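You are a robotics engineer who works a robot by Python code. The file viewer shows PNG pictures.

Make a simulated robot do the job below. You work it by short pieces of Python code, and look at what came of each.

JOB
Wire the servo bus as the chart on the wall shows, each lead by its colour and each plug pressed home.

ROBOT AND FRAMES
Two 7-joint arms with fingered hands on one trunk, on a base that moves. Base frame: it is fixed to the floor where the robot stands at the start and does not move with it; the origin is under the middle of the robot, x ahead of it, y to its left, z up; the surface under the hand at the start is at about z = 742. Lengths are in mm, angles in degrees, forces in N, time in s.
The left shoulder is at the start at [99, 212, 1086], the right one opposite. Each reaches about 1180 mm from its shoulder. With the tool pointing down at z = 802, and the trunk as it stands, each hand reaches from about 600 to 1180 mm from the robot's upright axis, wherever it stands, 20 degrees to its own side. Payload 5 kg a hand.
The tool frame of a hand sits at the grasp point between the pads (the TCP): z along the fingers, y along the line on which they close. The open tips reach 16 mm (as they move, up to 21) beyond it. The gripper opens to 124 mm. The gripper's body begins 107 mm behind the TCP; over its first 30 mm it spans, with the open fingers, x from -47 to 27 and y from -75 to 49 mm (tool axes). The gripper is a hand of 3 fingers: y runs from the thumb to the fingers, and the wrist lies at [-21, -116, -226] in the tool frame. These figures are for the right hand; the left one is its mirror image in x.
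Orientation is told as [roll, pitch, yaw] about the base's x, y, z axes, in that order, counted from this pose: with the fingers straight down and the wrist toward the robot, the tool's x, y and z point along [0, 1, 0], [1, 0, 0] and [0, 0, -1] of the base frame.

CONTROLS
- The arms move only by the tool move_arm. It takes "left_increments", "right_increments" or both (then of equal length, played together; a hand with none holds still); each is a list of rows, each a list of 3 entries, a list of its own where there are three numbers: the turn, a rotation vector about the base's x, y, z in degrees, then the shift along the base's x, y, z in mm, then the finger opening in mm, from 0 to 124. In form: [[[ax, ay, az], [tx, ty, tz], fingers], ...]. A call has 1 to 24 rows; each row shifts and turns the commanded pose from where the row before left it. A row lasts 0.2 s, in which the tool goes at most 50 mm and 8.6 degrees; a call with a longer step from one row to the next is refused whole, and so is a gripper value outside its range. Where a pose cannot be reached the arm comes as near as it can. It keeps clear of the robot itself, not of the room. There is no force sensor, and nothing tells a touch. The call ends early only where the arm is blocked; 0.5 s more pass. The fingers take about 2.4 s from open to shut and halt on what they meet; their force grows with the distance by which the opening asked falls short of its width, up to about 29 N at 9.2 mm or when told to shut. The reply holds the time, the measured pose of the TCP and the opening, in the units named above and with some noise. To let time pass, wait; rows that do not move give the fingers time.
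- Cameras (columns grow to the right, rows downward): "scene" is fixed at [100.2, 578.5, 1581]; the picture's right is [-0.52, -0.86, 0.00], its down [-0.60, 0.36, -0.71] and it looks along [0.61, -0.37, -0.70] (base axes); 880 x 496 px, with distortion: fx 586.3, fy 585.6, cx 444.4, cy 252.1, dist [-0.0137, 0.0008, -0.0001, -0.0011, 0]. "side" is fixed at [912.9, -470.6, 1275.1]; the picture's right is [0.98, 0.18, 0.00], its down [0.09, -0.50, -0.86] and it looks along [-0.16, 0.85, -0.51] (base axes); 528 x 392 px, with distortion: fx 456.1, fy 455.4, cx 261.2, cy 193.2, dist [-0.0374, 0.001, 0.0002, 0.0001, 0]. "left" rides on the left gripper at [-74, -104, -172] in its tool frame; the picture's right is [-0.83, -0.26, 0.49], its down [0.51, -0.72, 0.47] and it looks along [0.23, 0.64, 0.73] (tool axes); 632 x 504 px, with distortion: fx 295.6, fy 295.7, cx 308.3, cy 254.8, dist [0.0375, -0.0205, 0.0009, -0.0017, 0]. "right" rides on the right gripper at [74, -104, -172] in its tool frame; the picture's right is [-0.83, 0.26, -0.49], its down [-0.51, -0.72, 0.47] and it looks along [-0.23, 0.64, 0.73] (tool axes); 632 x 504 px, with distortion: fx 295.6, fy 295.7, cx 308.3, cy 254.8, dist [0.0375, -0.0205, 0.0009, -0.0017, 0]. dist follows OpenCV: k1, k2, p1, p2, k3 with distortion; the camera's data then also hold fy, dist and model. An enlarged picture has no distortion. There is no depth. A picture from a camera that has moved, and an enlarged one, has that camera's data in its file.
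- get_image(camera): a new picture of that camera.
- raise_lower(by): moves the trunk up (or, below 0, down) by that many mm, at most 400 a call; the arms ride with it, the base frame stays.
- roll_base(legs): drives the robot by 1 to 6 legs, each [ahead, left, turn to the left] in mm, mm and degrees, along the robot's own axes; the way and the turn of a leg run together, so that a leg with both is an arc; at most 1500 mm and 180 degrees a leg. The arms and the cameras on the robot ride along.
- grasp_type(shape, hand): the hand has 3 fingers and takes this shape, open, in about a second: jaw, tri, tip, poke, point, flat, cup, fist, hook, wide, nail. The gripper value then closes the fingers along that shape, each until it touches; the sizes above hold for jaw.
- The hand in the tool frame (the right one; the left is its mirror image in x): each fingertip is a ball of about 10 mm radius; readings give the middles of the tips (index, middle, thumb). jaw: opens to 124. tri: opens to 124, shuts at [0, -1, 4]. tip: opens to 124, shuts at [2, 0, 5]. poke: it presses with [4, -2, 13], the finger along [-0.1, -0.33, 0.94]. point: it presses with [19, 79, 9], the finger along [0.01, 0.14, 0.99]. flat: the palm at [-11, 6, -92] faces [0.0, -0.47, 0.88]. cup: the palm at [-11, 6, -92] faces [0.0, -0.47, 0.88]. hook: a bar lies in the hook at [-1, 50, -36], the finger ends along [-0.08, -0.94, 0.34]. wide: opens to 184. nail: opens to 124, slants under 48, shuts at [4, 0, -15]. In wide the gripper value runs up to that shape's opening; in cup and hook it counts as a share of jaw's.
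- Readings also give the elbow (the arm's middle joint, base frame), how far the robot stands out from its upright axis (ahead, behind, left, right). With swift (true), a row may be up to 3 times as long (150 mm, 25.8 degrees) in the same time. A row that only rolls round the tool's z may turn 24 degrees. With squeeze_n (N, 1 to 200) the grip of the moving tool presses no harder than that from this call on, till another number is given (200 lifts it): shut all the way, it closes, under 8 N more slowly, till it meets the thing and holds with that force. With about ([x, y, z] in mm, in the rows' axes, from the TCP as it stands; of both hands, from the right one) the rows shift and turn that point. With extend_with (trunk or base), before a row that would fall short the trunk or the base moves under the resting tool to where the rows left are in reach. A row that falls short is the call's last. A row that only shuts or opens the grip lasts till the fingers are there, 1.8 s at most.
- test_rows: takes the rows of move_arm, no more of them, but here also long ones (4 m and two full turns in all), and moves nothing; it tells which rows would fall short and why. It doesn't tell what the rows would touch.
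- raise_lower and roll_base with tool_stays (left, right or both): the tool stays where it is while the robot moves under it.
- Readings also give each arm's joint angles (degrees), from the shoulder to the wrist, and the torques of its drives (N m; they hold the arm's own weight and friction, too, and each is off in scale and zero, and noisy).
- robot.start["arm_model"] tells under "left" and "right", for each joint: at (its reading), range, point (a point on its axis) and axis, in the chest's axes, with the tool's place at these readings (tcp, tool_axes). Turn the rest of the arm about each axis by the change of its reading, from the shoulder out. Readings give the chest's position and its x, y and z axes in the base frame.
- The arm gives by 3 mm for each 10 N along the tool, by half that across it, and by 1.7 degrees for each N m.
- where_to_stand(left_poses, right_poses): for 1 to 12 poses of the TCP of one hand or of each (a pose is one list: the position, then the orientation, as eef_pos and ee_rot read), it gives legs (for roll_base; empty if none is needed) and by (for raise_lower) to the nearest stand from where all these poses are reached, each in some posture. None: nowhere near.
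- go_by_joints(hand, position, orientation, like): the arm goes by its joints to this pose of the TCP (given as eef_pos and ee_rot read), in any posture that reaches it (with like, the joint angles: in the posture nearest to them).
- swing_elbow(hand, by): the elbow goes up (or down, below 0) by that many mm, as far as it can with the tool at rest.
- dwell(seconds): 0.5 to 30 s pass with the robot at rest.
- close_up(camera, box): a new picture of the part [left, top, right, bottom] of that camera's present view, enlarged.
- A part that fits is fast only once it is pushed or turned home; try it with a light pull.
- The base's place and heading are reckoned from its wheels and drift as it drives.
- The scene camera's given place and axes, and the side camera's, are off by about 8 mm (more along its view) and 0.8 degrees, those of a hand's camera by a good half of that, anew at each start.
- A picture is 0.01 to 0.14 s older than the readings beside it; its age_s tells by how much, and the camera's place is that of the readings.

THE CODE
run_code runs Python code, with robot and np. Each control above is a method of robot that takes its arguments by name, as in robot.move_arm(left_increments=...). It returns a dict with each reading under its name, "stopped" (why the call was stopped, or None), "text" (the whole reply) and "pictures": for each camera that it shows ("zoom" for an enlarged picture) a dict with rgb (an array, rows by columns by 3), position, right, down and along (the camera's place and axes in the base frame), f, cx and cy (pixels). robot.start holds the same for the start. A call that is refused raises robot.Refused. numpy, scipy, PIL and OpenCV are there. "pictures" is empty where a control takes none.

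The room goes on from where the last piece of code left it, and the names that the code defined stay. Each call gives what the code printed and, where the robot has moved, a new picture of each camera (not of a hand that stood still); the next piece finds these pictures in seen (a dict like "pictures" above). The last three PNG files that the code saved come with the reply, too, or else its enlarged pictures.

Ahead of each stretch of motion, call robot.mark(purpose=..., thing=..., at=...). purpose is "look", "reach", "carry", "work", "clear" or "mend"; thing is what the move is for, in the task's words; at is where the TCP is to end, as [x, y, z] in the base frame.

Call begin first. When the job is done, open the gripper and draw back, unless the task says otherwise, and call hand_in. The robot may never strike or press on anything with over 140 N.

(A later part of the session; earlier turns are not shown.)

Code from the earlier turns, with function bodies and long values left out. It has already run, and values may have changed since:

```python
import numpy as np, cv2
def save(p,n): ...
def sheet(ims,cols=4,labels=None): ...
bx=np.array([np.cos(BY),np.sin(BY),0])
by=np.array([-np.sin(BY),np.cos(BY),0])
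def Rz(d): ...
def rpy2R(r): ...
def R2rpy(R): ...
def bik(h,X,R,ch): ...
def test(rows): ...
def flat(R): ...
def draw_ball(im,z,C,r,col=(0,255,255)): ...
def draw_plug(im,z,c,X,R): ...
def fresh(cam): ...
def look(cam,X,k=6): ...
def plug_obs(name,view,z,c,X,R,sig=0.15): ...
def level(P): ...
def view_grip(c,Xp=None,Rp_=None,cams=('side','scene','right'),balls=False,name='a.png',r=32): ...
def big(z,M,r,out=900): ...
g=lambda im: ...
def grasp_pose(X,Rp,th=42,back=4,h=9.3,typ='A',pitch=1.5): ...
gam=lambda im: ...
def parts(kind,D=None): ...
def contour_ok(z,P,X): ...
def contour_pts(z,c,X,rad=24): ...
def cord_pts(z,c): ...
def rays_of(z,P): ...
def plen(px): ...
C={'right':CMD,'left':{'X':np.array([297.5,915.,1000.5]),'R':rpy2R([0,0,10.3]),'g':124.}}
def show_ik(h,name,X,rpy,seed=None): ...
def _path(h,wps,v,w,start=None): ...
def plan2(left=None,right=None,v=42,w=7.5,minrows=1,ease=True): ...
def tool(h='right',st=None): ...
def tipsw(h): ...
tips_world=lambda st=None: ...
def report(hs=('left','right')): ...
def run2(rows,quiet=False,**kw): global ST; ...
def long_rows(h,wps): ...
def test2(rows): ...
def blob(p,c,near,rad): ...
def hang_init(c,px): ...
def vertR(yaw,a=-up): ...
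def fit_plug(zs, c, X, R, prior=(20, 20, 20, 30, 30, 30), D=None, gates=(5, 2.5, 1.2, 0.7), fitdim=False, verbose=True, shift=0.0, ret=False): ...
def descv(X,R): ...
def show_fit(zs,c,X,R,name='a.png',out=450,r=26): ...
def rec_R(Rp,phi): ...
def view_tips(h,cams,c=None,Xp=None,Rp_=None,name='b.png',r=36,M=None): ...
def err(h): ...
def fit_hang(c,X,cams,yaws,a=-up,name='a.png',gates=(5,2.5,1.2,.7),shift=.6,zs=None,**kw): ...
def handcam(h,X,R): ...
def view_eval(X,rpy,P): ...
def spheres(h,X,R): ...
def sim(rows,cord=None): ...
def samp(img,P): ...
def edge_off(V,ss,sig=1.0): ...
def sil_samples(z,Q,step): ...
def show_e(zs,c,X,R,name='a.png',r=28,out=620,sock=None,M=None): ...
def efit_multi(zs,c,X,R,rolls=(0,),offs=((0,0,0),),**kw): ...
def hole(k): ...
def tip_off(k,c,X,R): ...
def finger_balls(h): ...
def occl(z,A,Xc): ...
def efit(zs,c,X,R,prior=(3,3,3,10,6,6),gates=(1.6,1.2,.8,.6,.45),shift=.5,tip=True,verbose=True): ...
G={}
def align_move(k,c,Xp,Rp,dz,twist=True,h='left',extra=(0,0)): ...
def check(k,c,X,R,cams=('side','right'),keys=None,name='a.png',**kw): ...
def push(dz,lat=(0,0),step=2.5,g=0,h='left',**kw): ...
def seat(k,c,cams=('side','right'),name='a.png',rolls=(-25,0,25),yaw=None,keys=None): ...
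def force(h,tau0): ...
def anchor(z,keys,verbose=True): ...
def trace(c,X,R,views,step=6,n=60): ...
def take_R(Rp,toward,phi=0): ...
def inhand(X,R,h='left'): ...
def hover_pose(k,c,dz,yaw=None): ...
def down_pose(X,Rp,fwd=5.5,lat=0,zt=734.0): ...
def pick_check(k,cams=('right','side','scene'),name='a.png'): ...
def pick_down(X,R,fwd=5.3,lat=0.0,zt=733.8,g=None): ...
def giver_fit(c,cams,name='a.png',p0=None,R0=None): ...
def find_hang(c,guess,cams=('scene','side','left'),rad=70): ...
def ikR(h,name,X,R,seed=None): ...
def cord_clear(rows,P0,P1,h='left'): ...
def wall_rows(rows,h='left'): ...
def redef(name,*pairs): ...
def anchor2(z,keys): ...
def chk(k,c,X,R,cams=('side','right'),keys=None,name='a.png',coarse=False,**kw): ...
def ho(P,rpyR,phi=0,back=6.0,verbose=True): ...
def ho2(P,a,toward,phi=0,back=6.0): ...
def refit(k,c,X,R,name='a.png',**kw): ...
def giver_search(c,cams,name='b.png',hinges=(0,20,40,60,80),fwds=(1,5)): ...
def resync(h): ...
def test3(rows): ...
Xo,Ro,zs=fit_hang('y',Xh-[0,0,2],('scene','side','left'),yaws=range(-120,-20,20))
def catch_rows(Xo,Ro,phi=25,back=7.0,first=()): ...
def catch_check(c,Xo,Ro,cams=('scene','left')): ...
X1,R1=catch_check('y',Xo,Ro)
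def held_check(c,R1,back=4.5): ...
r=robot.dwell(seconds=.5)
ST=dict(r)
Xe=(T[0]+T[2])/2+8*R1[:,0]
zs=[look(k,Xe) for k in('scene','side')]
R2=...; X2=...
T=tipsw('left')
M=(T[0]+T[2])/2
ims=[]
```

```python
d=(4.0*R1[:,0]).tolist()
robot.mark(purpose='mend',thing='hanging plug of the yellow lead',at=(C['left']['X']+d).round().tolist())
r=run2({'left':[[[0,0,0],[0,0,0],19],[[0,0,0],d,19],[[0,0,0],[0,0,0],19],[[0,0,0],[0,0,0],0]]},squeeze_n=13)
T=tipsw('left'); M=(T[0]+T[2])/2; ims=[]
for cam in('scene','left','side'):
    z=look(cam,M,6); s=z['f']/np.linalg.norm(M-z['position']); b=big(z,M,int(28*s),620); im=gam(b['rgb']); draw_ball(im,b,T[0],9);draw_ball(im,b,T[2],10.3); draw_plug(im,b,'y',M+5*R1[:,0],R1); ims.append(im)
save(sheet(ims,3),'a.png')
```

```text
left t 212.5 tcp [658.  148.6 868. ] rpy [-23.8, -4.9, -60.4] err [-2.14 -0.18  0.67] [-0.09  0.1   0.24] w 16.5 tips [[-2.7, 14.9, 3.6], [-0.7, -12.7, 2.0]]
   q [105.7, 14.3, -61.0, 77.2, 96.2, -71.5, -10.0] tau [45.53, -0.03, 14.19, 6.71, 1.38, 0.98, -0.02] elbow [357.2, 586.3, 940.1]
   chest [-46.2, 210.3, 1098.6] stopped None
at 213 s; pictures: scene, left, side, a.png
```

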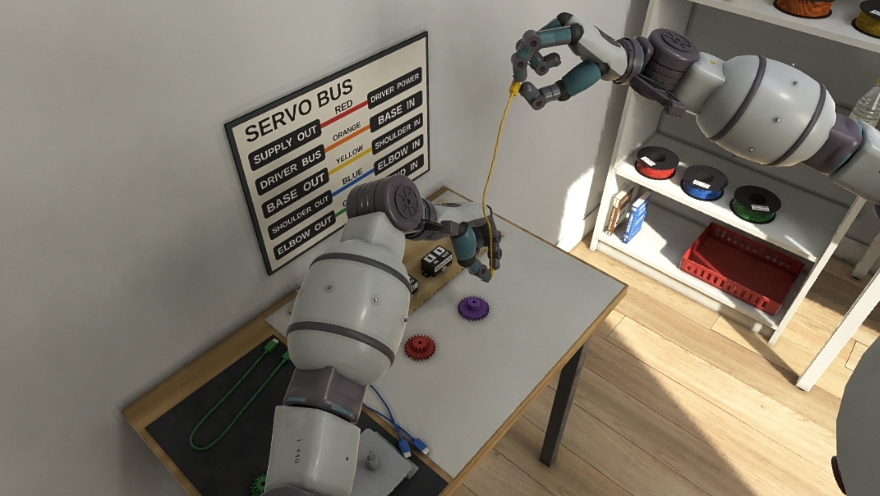

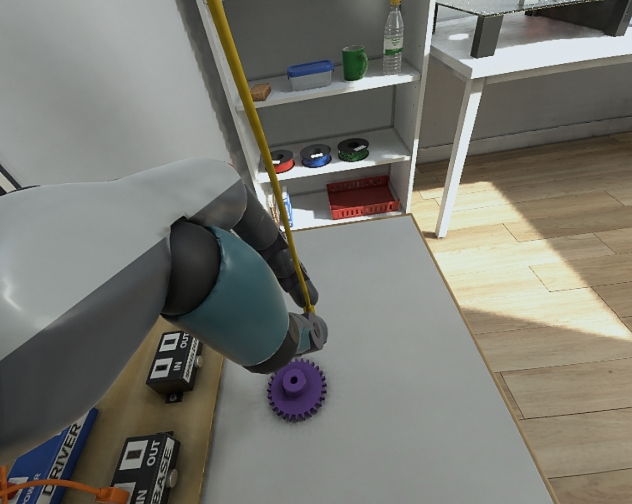

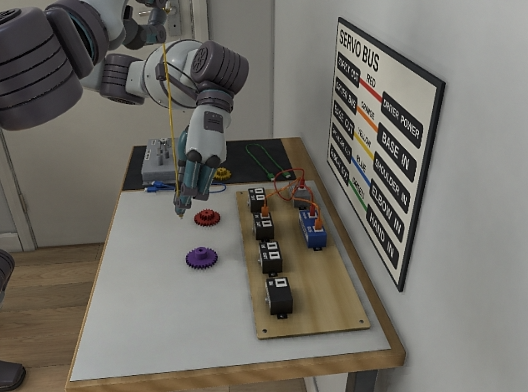

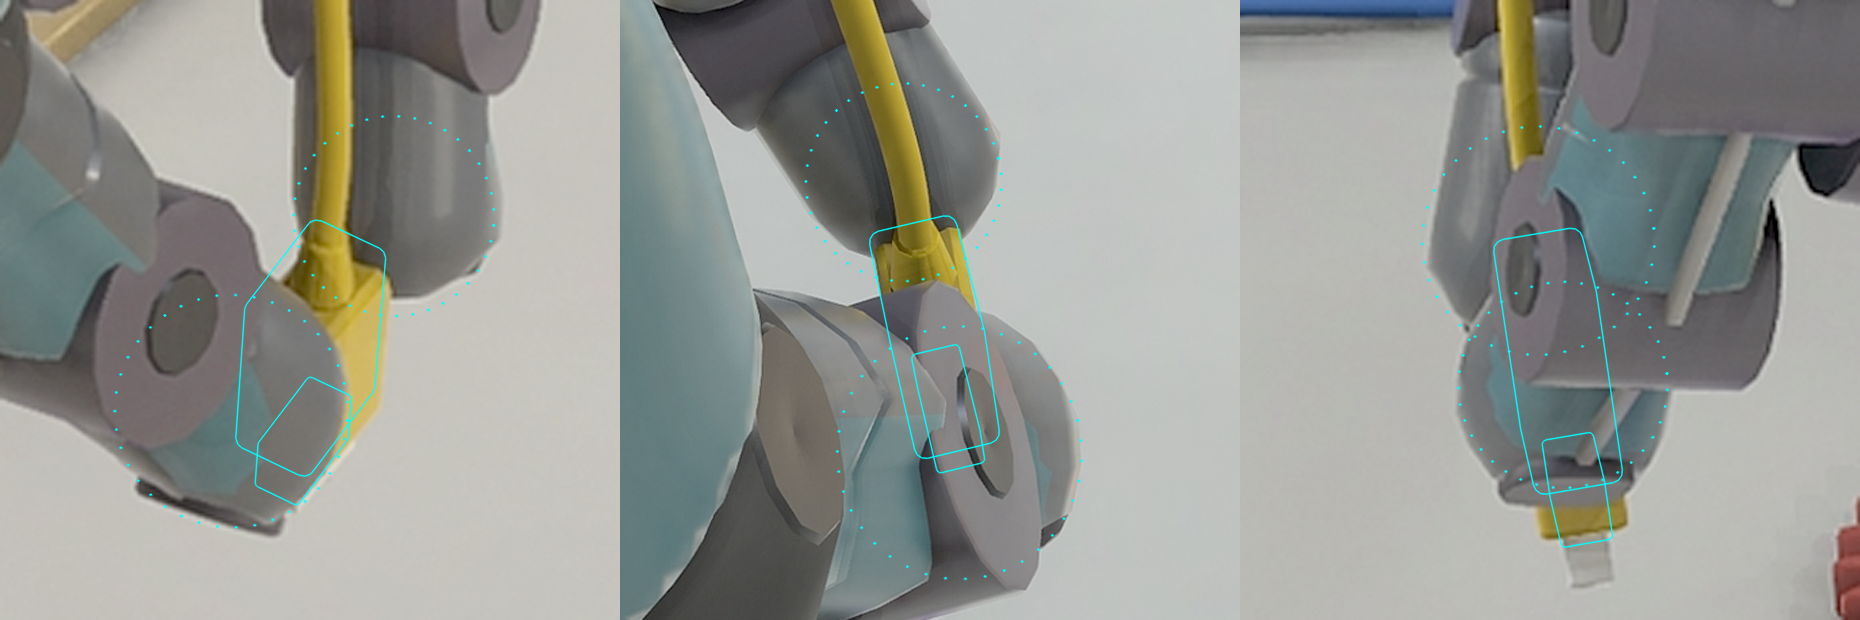

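```python
d=(1.0*R1[:,0]).tolist()
r=run2({'left':[[[0,0,0],[0,0,0],28],[[0,0,0],d,28],[[0,0,0],[0,0,0],28]]})
X1,R1=catch_check('y',Xo,Ro)
```

```text
left t 214.2 tcp [659.  148.4 867.3] rpy [-23.8, -4.9, -60.4] err [-1.2  -0.33  0.97] [-0.09  0.1   0.24] w 28.1 tips [[-2.2, 24.4, 5.3], [0.4, -23.9, 2.8]]
   q [105.6, 14.3, -61.0, 77.2, 96.1, -71.5, -10.1] tau [45.61, 0.58, 14.25, 6.61, 1.31, 1.02, -0.04] elbow [357.2, 586.3, 940.1]
   chest [-46.2, 210.4, 1098.6] stopped None
  n [89, 209] rms [0.18 0.21]  shift [-0.01  0.    2.21 -2.29]
[658.75 144.63 859.6 ] axis [ 0.06 -0.04 -1.  ] tilt 4.2  w-yaw -63.0 [array([ 0.,  0., -0.]), array([-1.92, -2.18,  1.3 ])]
tips rel plug [[-4.5, 21.9, 0.9], [-4.7, -26.5, -0.2]]
at 214 s; pictures: scene, left, side, a.png, b.png
```

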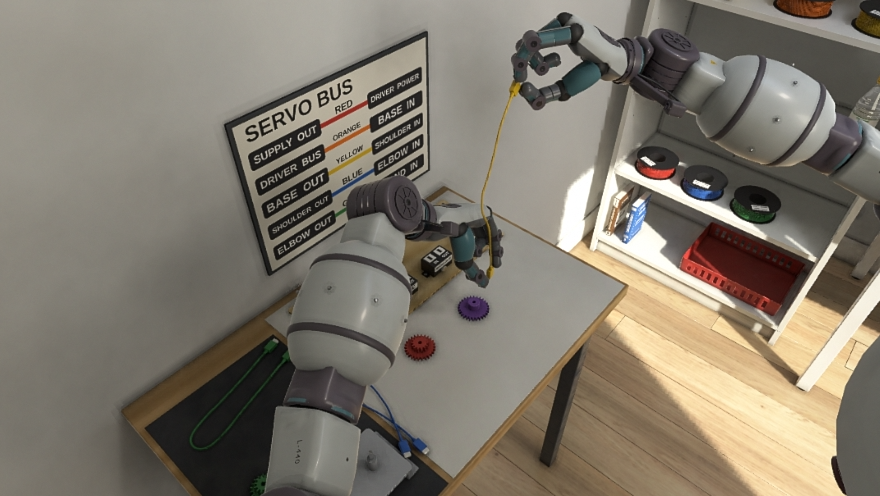

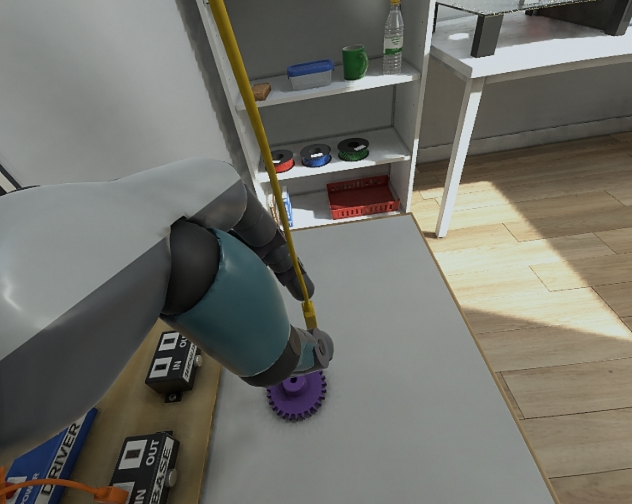

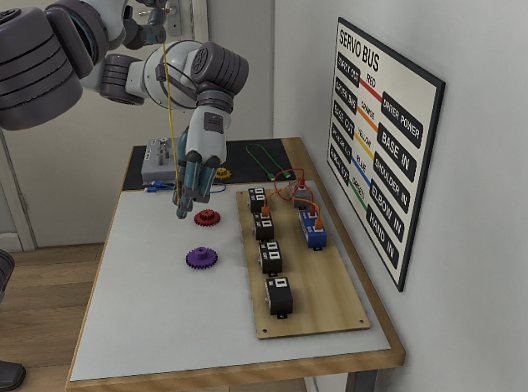

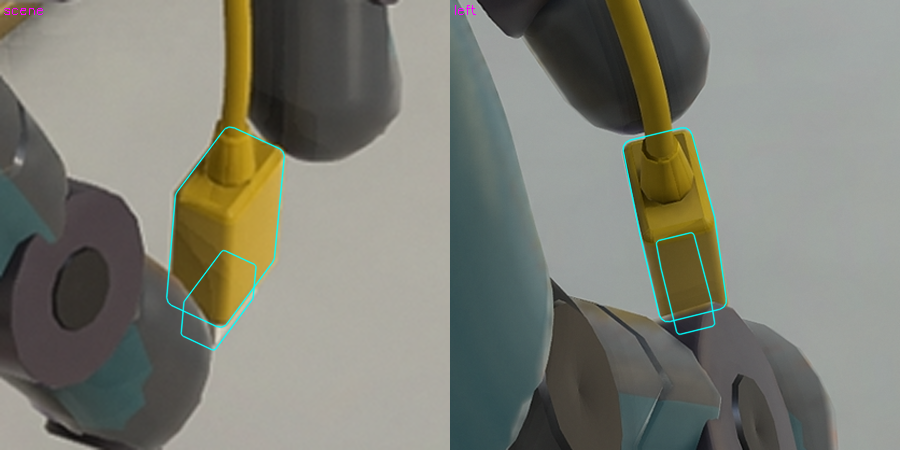

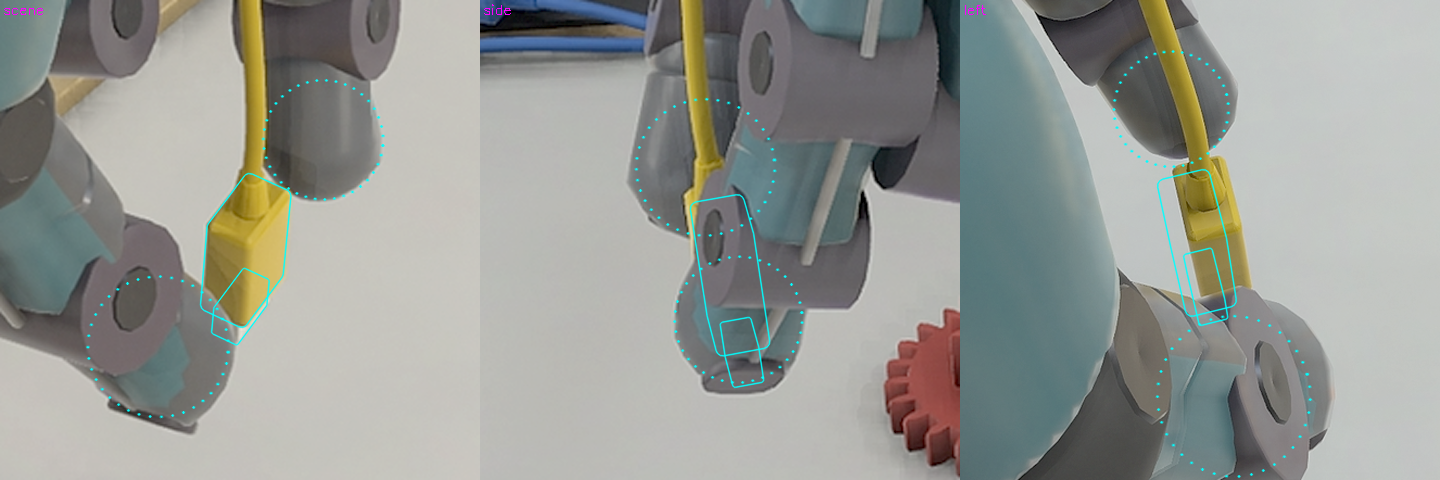

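```python
d=(1.0*R1[:,1]+.8*R1[:,2]-.5*R1[:,0]).tolist()
r=run2({'left':[[[0,0,0],d,20],[[0,0,0],[0,0,0],0]]},squeeze_n=13)
def pinch_view(c,R1,back=5,name='a.png',cams=('scene','left','side')):
    T=tipsw('left'); M=(T[0]+T[2])/2; ims=[]
    for cam in cams:
        z=look(cam,M,6); s=z['f']/np.linalg.norm(M-z['position']); b=big(z,M,int(28*s),560); im=gam(b['rgb']); draw_ball(im,b,T[0],9);draw_ball(im,b,T[2],10.3); draw_plug(im,b,c,M+back*R1[:,0],R1); ims.append(im)
    save(sheet(ims,3),name); return M+back*R1[:,0]
X2=pinch_view('y',R1)
```

```text
left t 216.1 tcp [658.9 147.5 868.3] rpy [-23.8, -4.9, -60.4] err [-1.02  0.01  1.43] [-0.09  0.1   0.24] w 10.4 tips [[-2.9, 13.2, 4.6], [-0.2, -14.8, 3.3]]
   q [105.7, 14.3, -61.0, 77.3, 96.1, -71.5, -10.0] tau [45.33, 0.61, 14.34, 6.22, 1.3, 0.98, -0.02] elbow [357.2, 586.3, 940.1]
   chest [-46.2, 210.3, 1098.6] stopped None
at 216 s; pictures: scene, left, side, a.png
```

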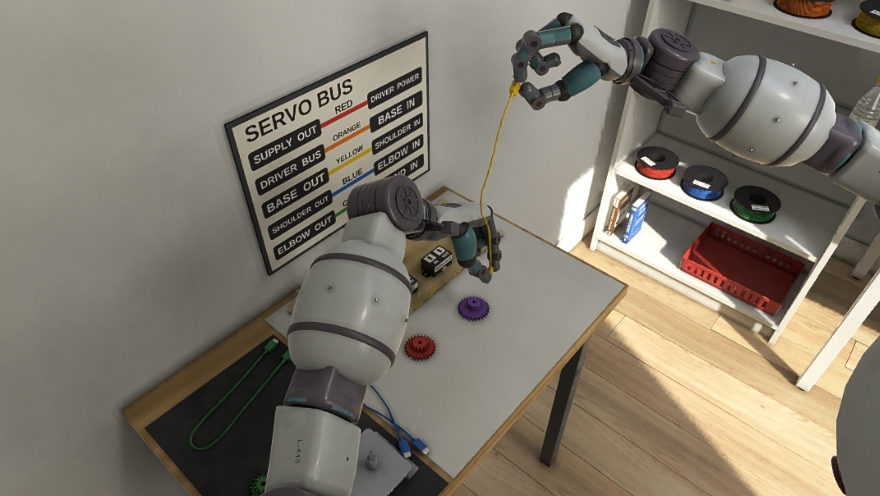

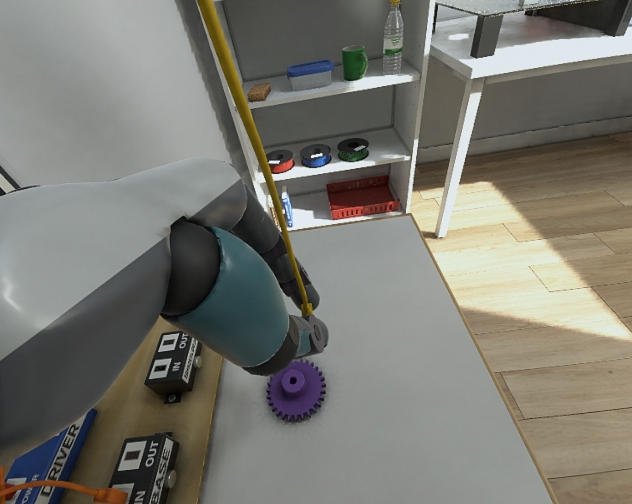

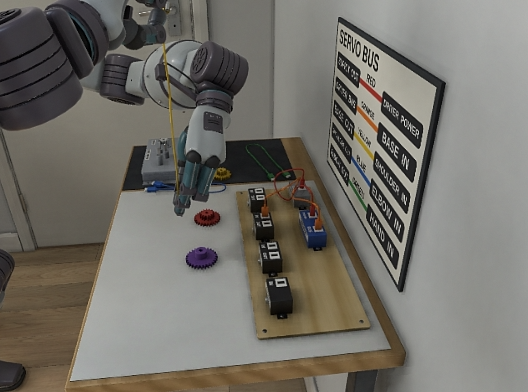

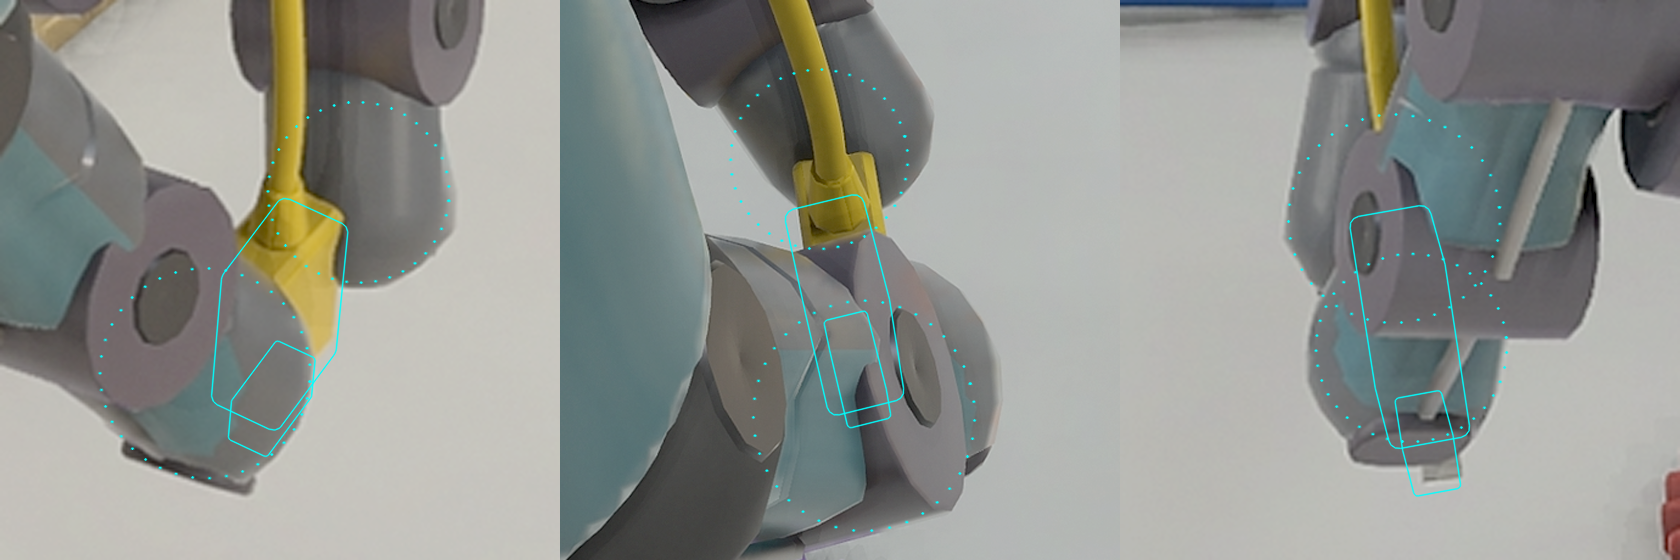

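```python
T=tipsw('left'); inhand((T[0]+T[2])/2+3.2*R1[:,0]-.7*R1[:,2],R1); print(G['pt'],G['Rt'])
Ph,Rh=hover_pose('bout','y',8); print(Ph,R2rpy(Rh))
rows=plan2(left=[(np.array([705,195,872.]),Rz(-35)@Rh,0),(Ph-30*bx-6*by+[0,0,38],Rh,0),(Ph+[0,0,14],Rh,0),(Ph,Rh,0,1.5)],
           right=[(np.array([690,70,1030.]),rpy2R([0,-65,60]),0),(np.array([703,48,912.]),rpy2R([0,-64,48]),0)],v=36)
sim(rows,cord=[('left',[0,0,-15]),('right',[15,0,10])]); test3(rows)
```

```text
[ 0.46 -0.83  6.53] [[ 0.43 -0.03 -0.9 ]
 [-0.02  1.   -0.05]
 [ 0.9   0.04  0.43]]
[791.28 247.15 810.03] [-25.63  -1.12  20.64]
16 rows; hands apart [176, 171, 165, 161, 160, 153, 146, 141, 133, 126, 120, 116, 126, 133, 137, 139] 
 wall min 103 lowest 814 cord span [296, 280, 262, 246, 232, 219, 209, 200, 195, 194, 197, 203, 224, 229, 227, 225]
every row is in reach
left fingertips at the last pose, as now bent (base frame): [[804.0, 247.0, 807.0], [770.0, 282.0, 862.0], [777.0, 240.0, 807.0]]
right fingertips at the last pose, as now bent (base frame): [[696.0, 47.0, 931.0], [671.0, -8.0, 940.0], [688.0, 35.0, 907.0]]
at 216 s; pictures: scene, side
```

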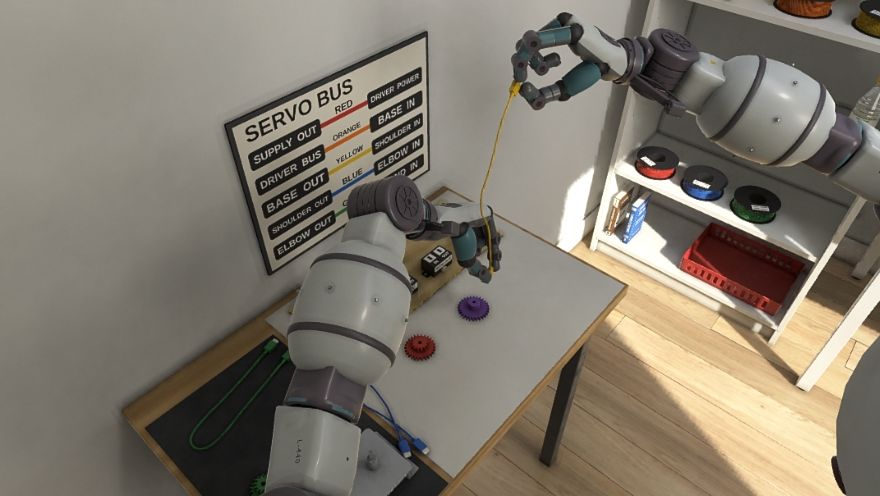

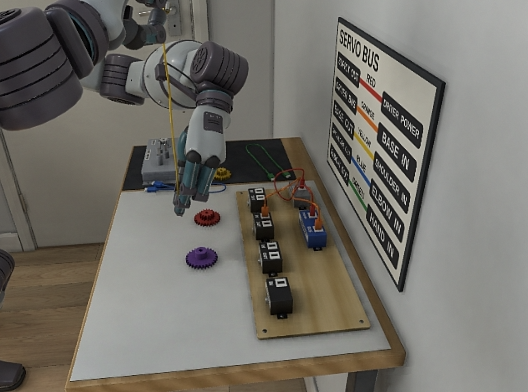

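```python
robot.mark(purpose='carry',thing='yellow lead plug to BASE OUT',at=Ph.round().tolist())
r=run2(rows)
Xp,Rp=chk('bout','y',*G['exp'],keys=['bout'],rolls=(-10,0,10),offs=((0,0,0),(0,0,2),(0,0,-2),(0,2,0),(0,-2,0),(0,2,-2),(0,-2,2))); TAU0=np.array(ST['left_joint torques'])
```

```text
left t 219.8 tcp [790.3 245.8 810. ] rpy [-25.7, -0.9, 20.8] err [-0.98 -1.35 -0.03] [-0.14  0.19  0.15] w 8.3 tips [[-2.9, 13.2, 4.6], [-0.4, -13.8, 3.1]]
   q [103.8, 19.8, -68.0, 86.9, 37.5, -68.5, 82.4] tau [44.84, 1.06, 14.56, 6.16, -0.7, 1.11, 0.05] elbow [336.3, 625.8, 922.1]
right t 219.8 tcp [703.8  48.8 913.3] rpy [0.5, -64.2, 47.2] err [0.8 0.8 1.3] [ 0.29  0.03 -0.35] w 5.8 tips [[5.8, 12.3, -14.2], [3.1, -15.1, -15.6]]
   q [56.3, 67.1, -27.8, 109.4, 25.4, 12.8, 43.6] tau [17.33, 29.28, 21.04, 8.48, 0.58, 1.15, 0.4] elbow [186.4, -402.9, 907.7]
   chest [-46.0, 210.4, 1098.3] stopped None
anchor side 0.02 -0.01 mm n 45 mad 0.08 px
anchor right -0.63 1.70 mm n 56 mad 0.27 px
  efit [('side', 26, 0.03, 0.07), ('side', 35, -0.0, 0.3), ('side', 13, 0.06, 0.06), ('right', 45, -0.02, 0.18), ('right', 50, 0.09, 0.12), ('right', 13, -0.05, 0.05)] sd [0.05 0.08 0.06 0.59 0.18 0.17] score 93
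[790.95 245.04 804.22] axis [ 0.02  0.   -1.  ] tilt 1.0  w-yaw 16.4
tip rel. socket (bx,by,up): -0.08 0.45 8.31  axis lean (bx,by) deg: 1.0 -0.3  twist -1.6
tips rel plug [[-2.9, 13.2, 2.7], [-3.2, -13.9, 1.9]]
at 220 s; pictures: scene, right, left, side, a.png
```

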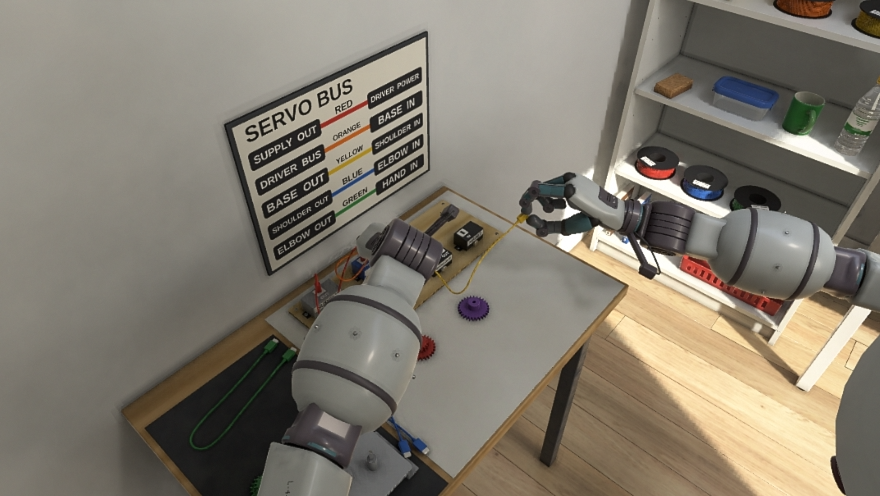

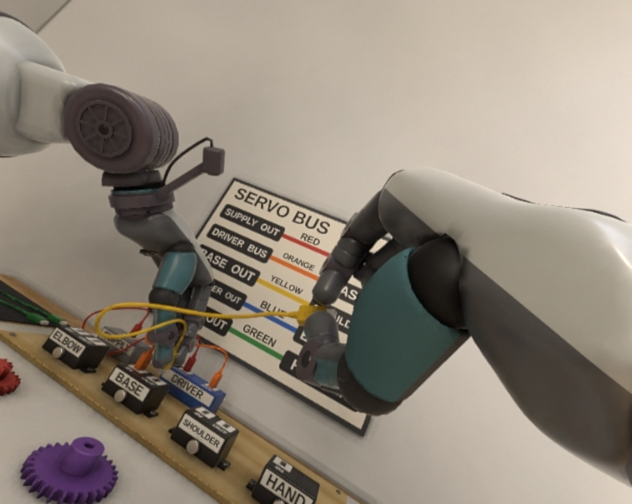

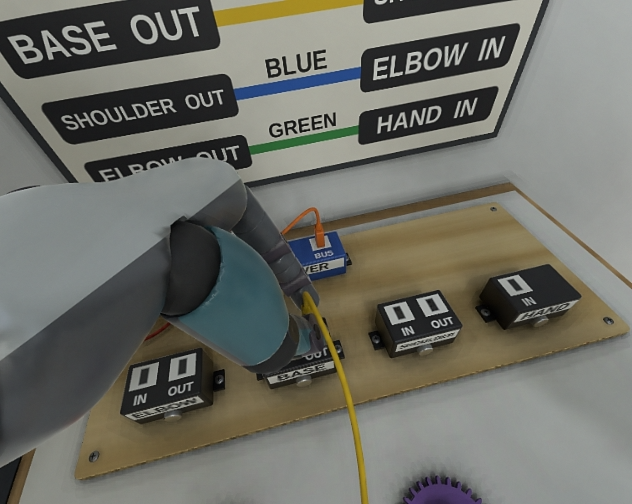

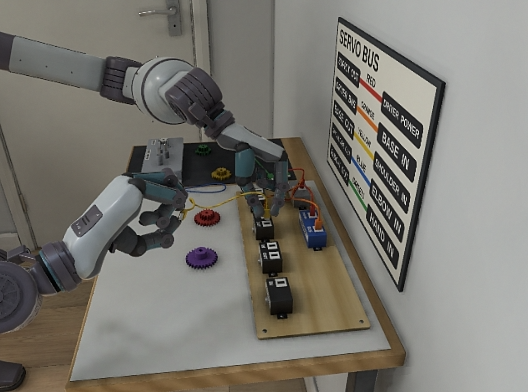

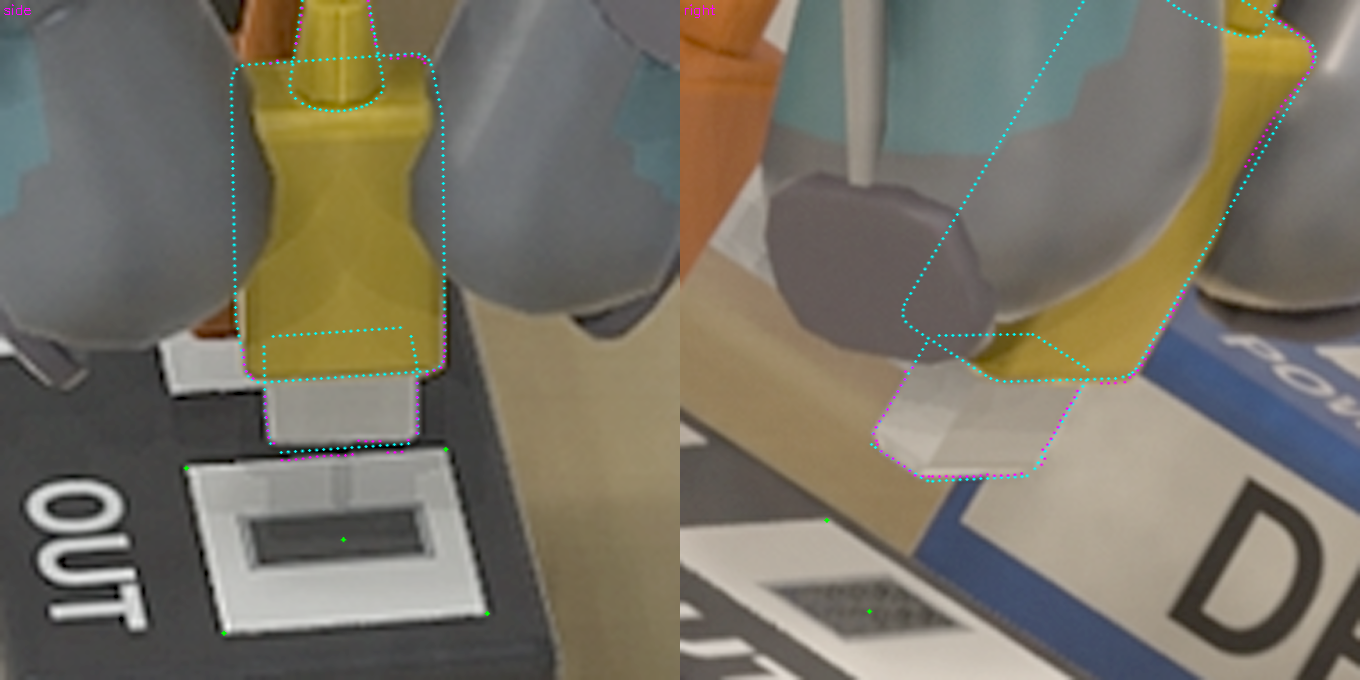

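```python
Pa,Ra=align_move('bout','y',Xp,vertR(15,Rp[:,0]),1.6,extra=(-.3,0))
r=run2(plan2(left=[(Pa,Ra,0,2)]))
Xp,Rp=chk('bout','y',*G['exp'],keys=['bout']); TAU0=np.array(ST['left_joint torques'])
```

```text
left t 220.8 tcp [789.4 246.5 803.5] rpy [-25.3, -0.1, 23.6] err [-2.17 -0.13  0.17] [-0.03  0.04 -0.02] w 8.3 tips [[-2.9, 13.2, 4.6], [-0.4, -13.8, 3.1]]
   q [104.0, 19.1, -68.8, 86.6, 36.4, -70.4, 85.6] tau [44.96, 1.2, 15.1, 6.33, -0.68, 0.8, 0.01] elbow [336.2, 623.6, 923.9]
   chest [-44.1, 212.3, 1098.3] stopped None
anchor side 0.03 0.00 mm n 29 mad 0.08 px
anchor right -0.53 1.74 mm n 50 mad 0.29 px
  efit [('side', 24, -0.03, 0.06), ('side', 35, 0.17, 0.17), ('side', 5, -0.02, 0.09), ('right', 68, -0.03, 0.13), ('right', 49, -0.04, 0.13), ('right', 15, -0.09, 0.09)] sd [0.06 0.09 0.06 0.54 0.2  0.26] score 103
[790.86 244.42 797.78] axis [-0.   -0.01 -1.  ] tilt 0.3  w-yaw 18.1
tip rel. socket (bx,by,up): -0.71 -0.10 1.86  axis lean (bx,by) deg: -0.2 -0.2  twist 0.1
tips rel plug [[-2.9, 12.8, 0.9], [-3.0, -14.3, 0.6]]
at 221 s; pictures: scene, left, side, a.png
```

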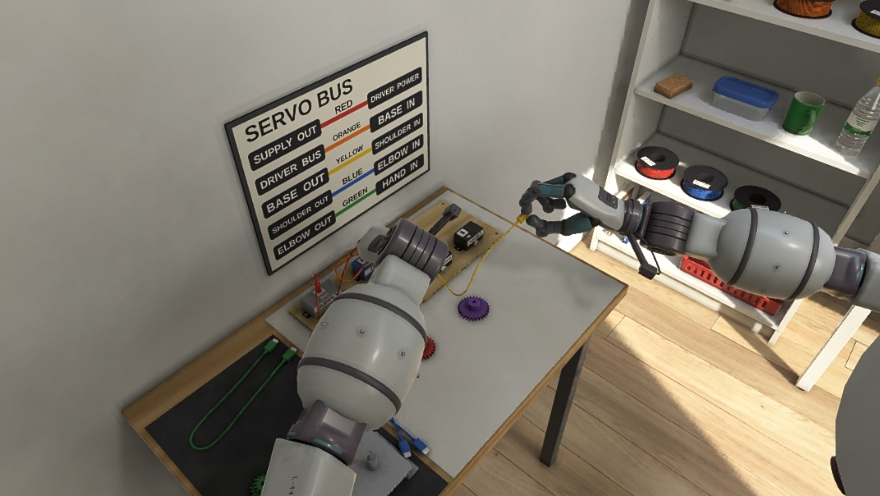

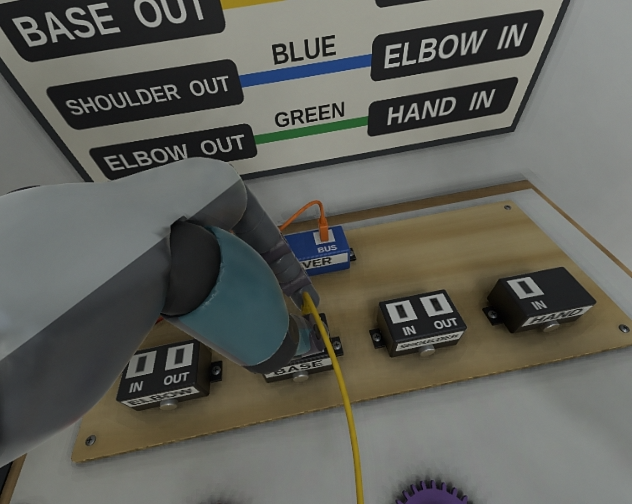

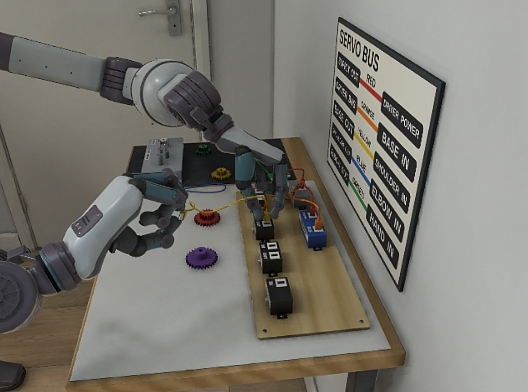

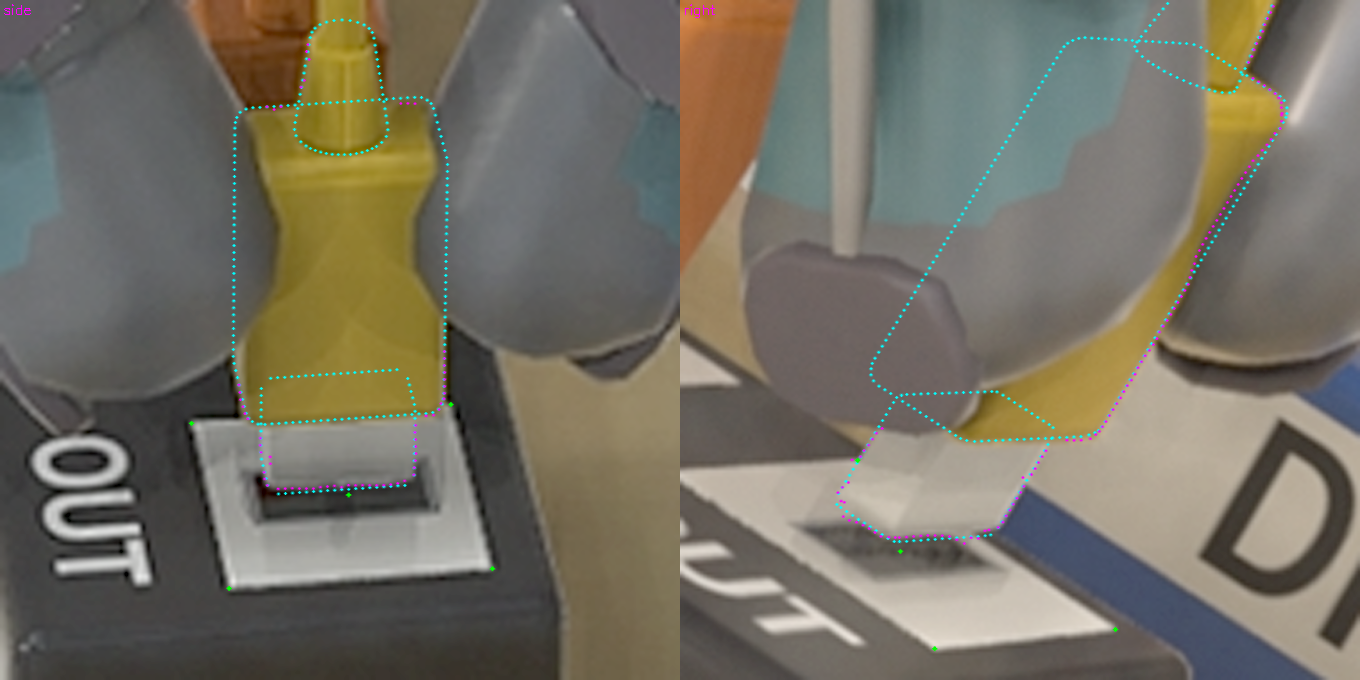

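```python
def press(k,c,lat,first,second,cams=('side','right')):
    robot.mark(purpose='work',thing=NAME[c]+' plug into '+NAME[k],at=(C['left']['X']-[0,0,8]).round().tolist())
    push(-first,lat,quiet=True); print('force',force('left',TAU0),err('left'))
    push(-second,squeeze_n=18); print('force',force('left',TAU0))
    return seated(k,c,cams)
def seated(k,c,cams=('side','right')):
    Xp,Rp=chk(k,c,hole(k)+[0,0,10.5],vertR(18),cams=cams,keys=[k],coarse=True,offs=((0,0,0),(0,0,2),(0,0,-.5),(0,0,3.5)),tip=False,prior=(1,1,4,2,4,4)); print('front face',(Xp+10*Rp[:,0]-hole(k))[2]); return Xp,Rp
NAME={'y':'yellow','b':'blue','g':'green','bout':'BASE OUT','sin':'SHOULDER IN','sout':'SHOULDER OUT','ein':'ELBOW IN','eout':'ELBOW OUT','hin':'HAND IN'}
Xp,Rp=press('bout','y',(.6,0),6.5,11)
```

```text
force [ 1.19 -0.48  3.77] [-1.84 -0.62  4.07]
left t 223.2 tcp [788.7 246.5 794.8] rpy [-25.6, -0.2, 23.7] err [-3.44 -0.32  8.97] [-0.26 -0.17  0.08] w 9.3 tips [[-5.6, 12.4, 5.3], [0.0, -15.1, 3.0]]
   q [103.1, 19.1, -68.7, 86.1, 35.7, -69.4, 85.5] tau [35.41, 2.79, 8.43, 1.32, 0.1, -0.4, -0.51] elbow [336.3, 621.8, 918.0]
   chest [-47.2, 211.6, 1097.8] stopped None
force [-4.55  0.9  14.26]
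anchor side -0.05 0.02 mm n 11 mad 0.10 px
coarse right [1.   2.67]
anchor right -0.86 -0.60 mm n 20 mad 0.13 px
  efit [('side', 23, -0.0, 0.11), ('side', 9, 0.12, 0.12), ('right', 56, -0.0, 0.13), ('right', 25, -0.0, 0.04)] sd [0.06 0.11 0.07 0.94 0.32 0.31] score 69
[790.91 243.88 790.72] axis [ 0.01  0.02 -1.  ] tilt 1.5  w-yaw 20.4
tip rel. socket (bx,by,up): -0.44 -0.29 -5.20  axis lean (bx,by) deg: 1.1 0.9  twist 2.4
tips rel plug [[-1.6, 11.7, 3.4], [-1.6, -16.1, -1.1]]
front face 1.0999701155842558
at 223 s; pictures: scene, left, side, a.png
```

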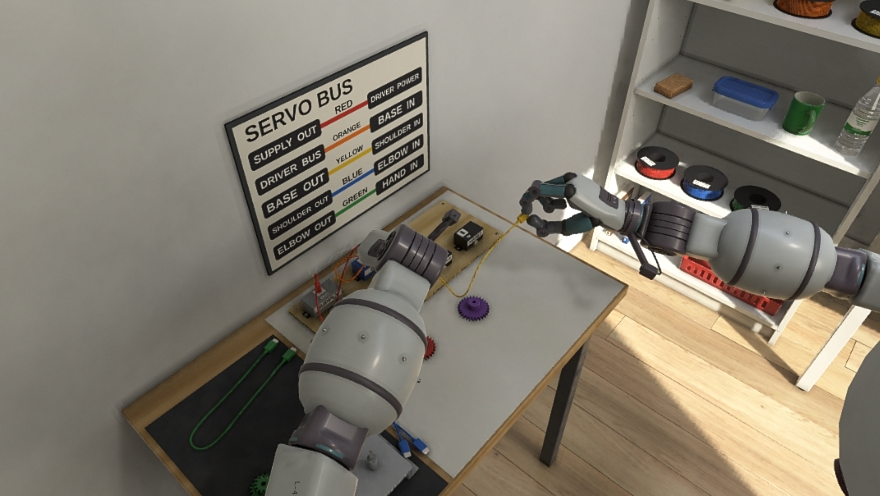

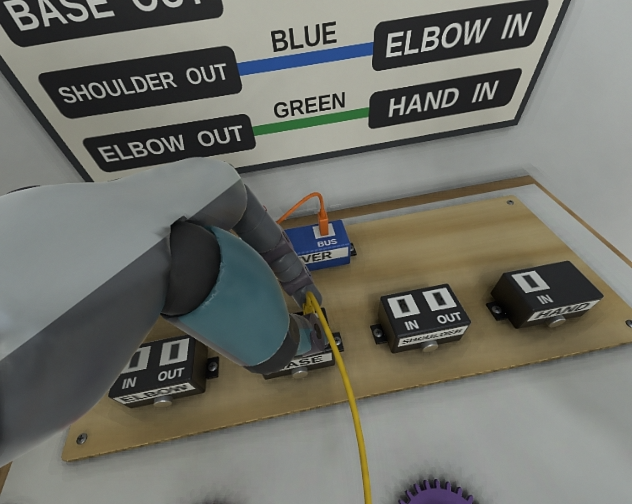

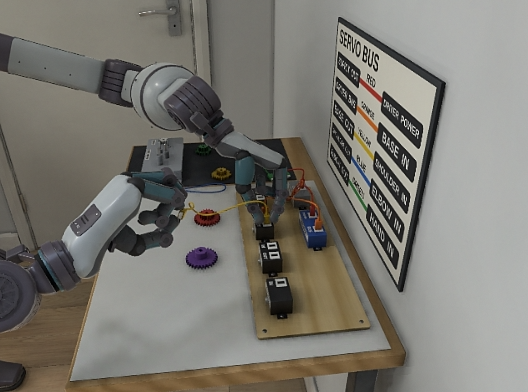

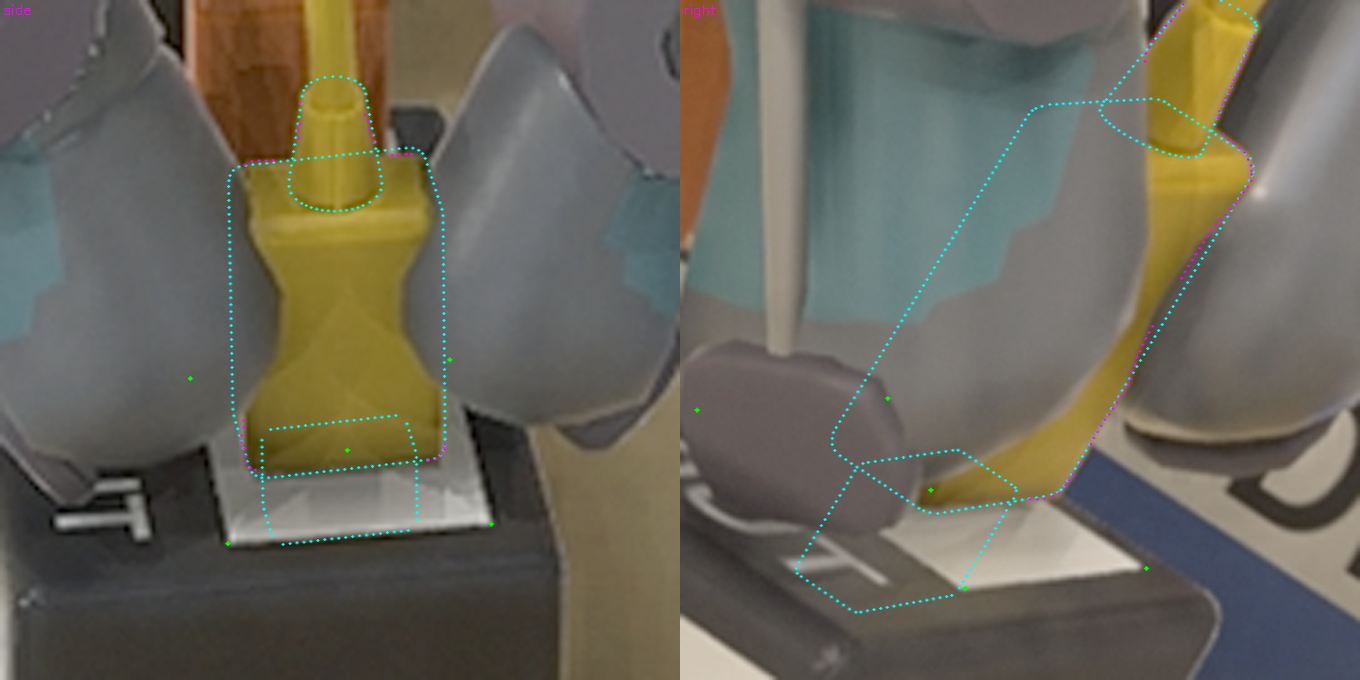

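```python
robot.mark(purpose='work',thing='yellow plug into BASE OUT',at=(C['left']['X']+[0,0,6]).round().tolist())
r=run2({'left':[[[0,0,0],[-.6,0,4.5],0],[[0,0,0],[0,0,4],12],[[0,0,0],[0,0,0],20],[[0,0,0],[0,0,5.5],20],[[0,0,0],[0,0,0],0]]},squeeze_n=18)
print('tips rel plug',((tipsw('left')[[0,2]]-Xp)@Rp).round(1).tolist())
r=push(-13); print('force',force('left',TAU0))
Xp,Rp=seated('bout','y')
```

```text
left t 225.9 tcp [789.5 246.2 799.5] rpy [-25.1, -0.1, 23.6] err [-2.04 -0.62 -0.33] [ 0.16  0.12 -0.02] w 7.5 tips [[-3.5, 12.4, 5.2], [0.0, -15.1, 3.0]]
   q [103.4, 19.0, -68.3, 86.5, 36.0, -70.5, 85.3] tau [45.18, 0.29, 15.14, 5.57, -0.87, 0.93, 0.12] elbow [335.6, 618.3, 920.1]
   chest [-46.3, 209.7, 1098.0] stopped None
tips rel plug [[-5.4, 12.3, 1.9], [-6.3, -15.4, -0.6]]
left t 227.4 tcp [790.9 246.3 797.5] rpy [-25.5, -0.4, 23.5] err [-0.64 -0.52 10.67] [-0.09 -0.32 -0.12] w 7.5 tips [[-3.5, 12.4, 5.2], [0.0, -15.1, 3.0]]
   q [103.4, 19.2, -68.9, 86.2, 35.9, -69.3, 85.7] tau [33.03, 2.5, 7.48, 2.15, 0.38, -0.98, -0.56] elbow [337.1, 625.4, 919.4]
   chest [-46.8, 210.8, 1098.7] stopped None
force [-1.36  0.28 15.03]
anchor side -0.02 0.02 mm n 14 mad 0.08 px
coarse right [-0.33  2.33]
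anchor right 0.35 -0.14 mm n 22 mad 0.18 px
  efit [('side', 29, 0.08, 0.08), ('side', 10, -0.02, 0.1), ('right', 62, 0.03, 0.11), ('right', 14, -0.05, 0.05)] sd [0.06 0.12 0.09 1.17 0.41 0.32] score 70
[791.24 243.89 789.38] axis [-0.01  0.02 -1.  ] tilt 1.5  w-yaw 18.2
tip rel. socket (bx,by,up): -0.52 -0.21 -6.53  axis lean (bx,by) deg: -0.3 1.5  twist 0.2
tips rel plug [[-5.1, 13.3, 1.7], [-5.2, -14.5, 0.1]]
front face -0.23583280793536687
at 227 s; pictures: scene, side, a.png
```

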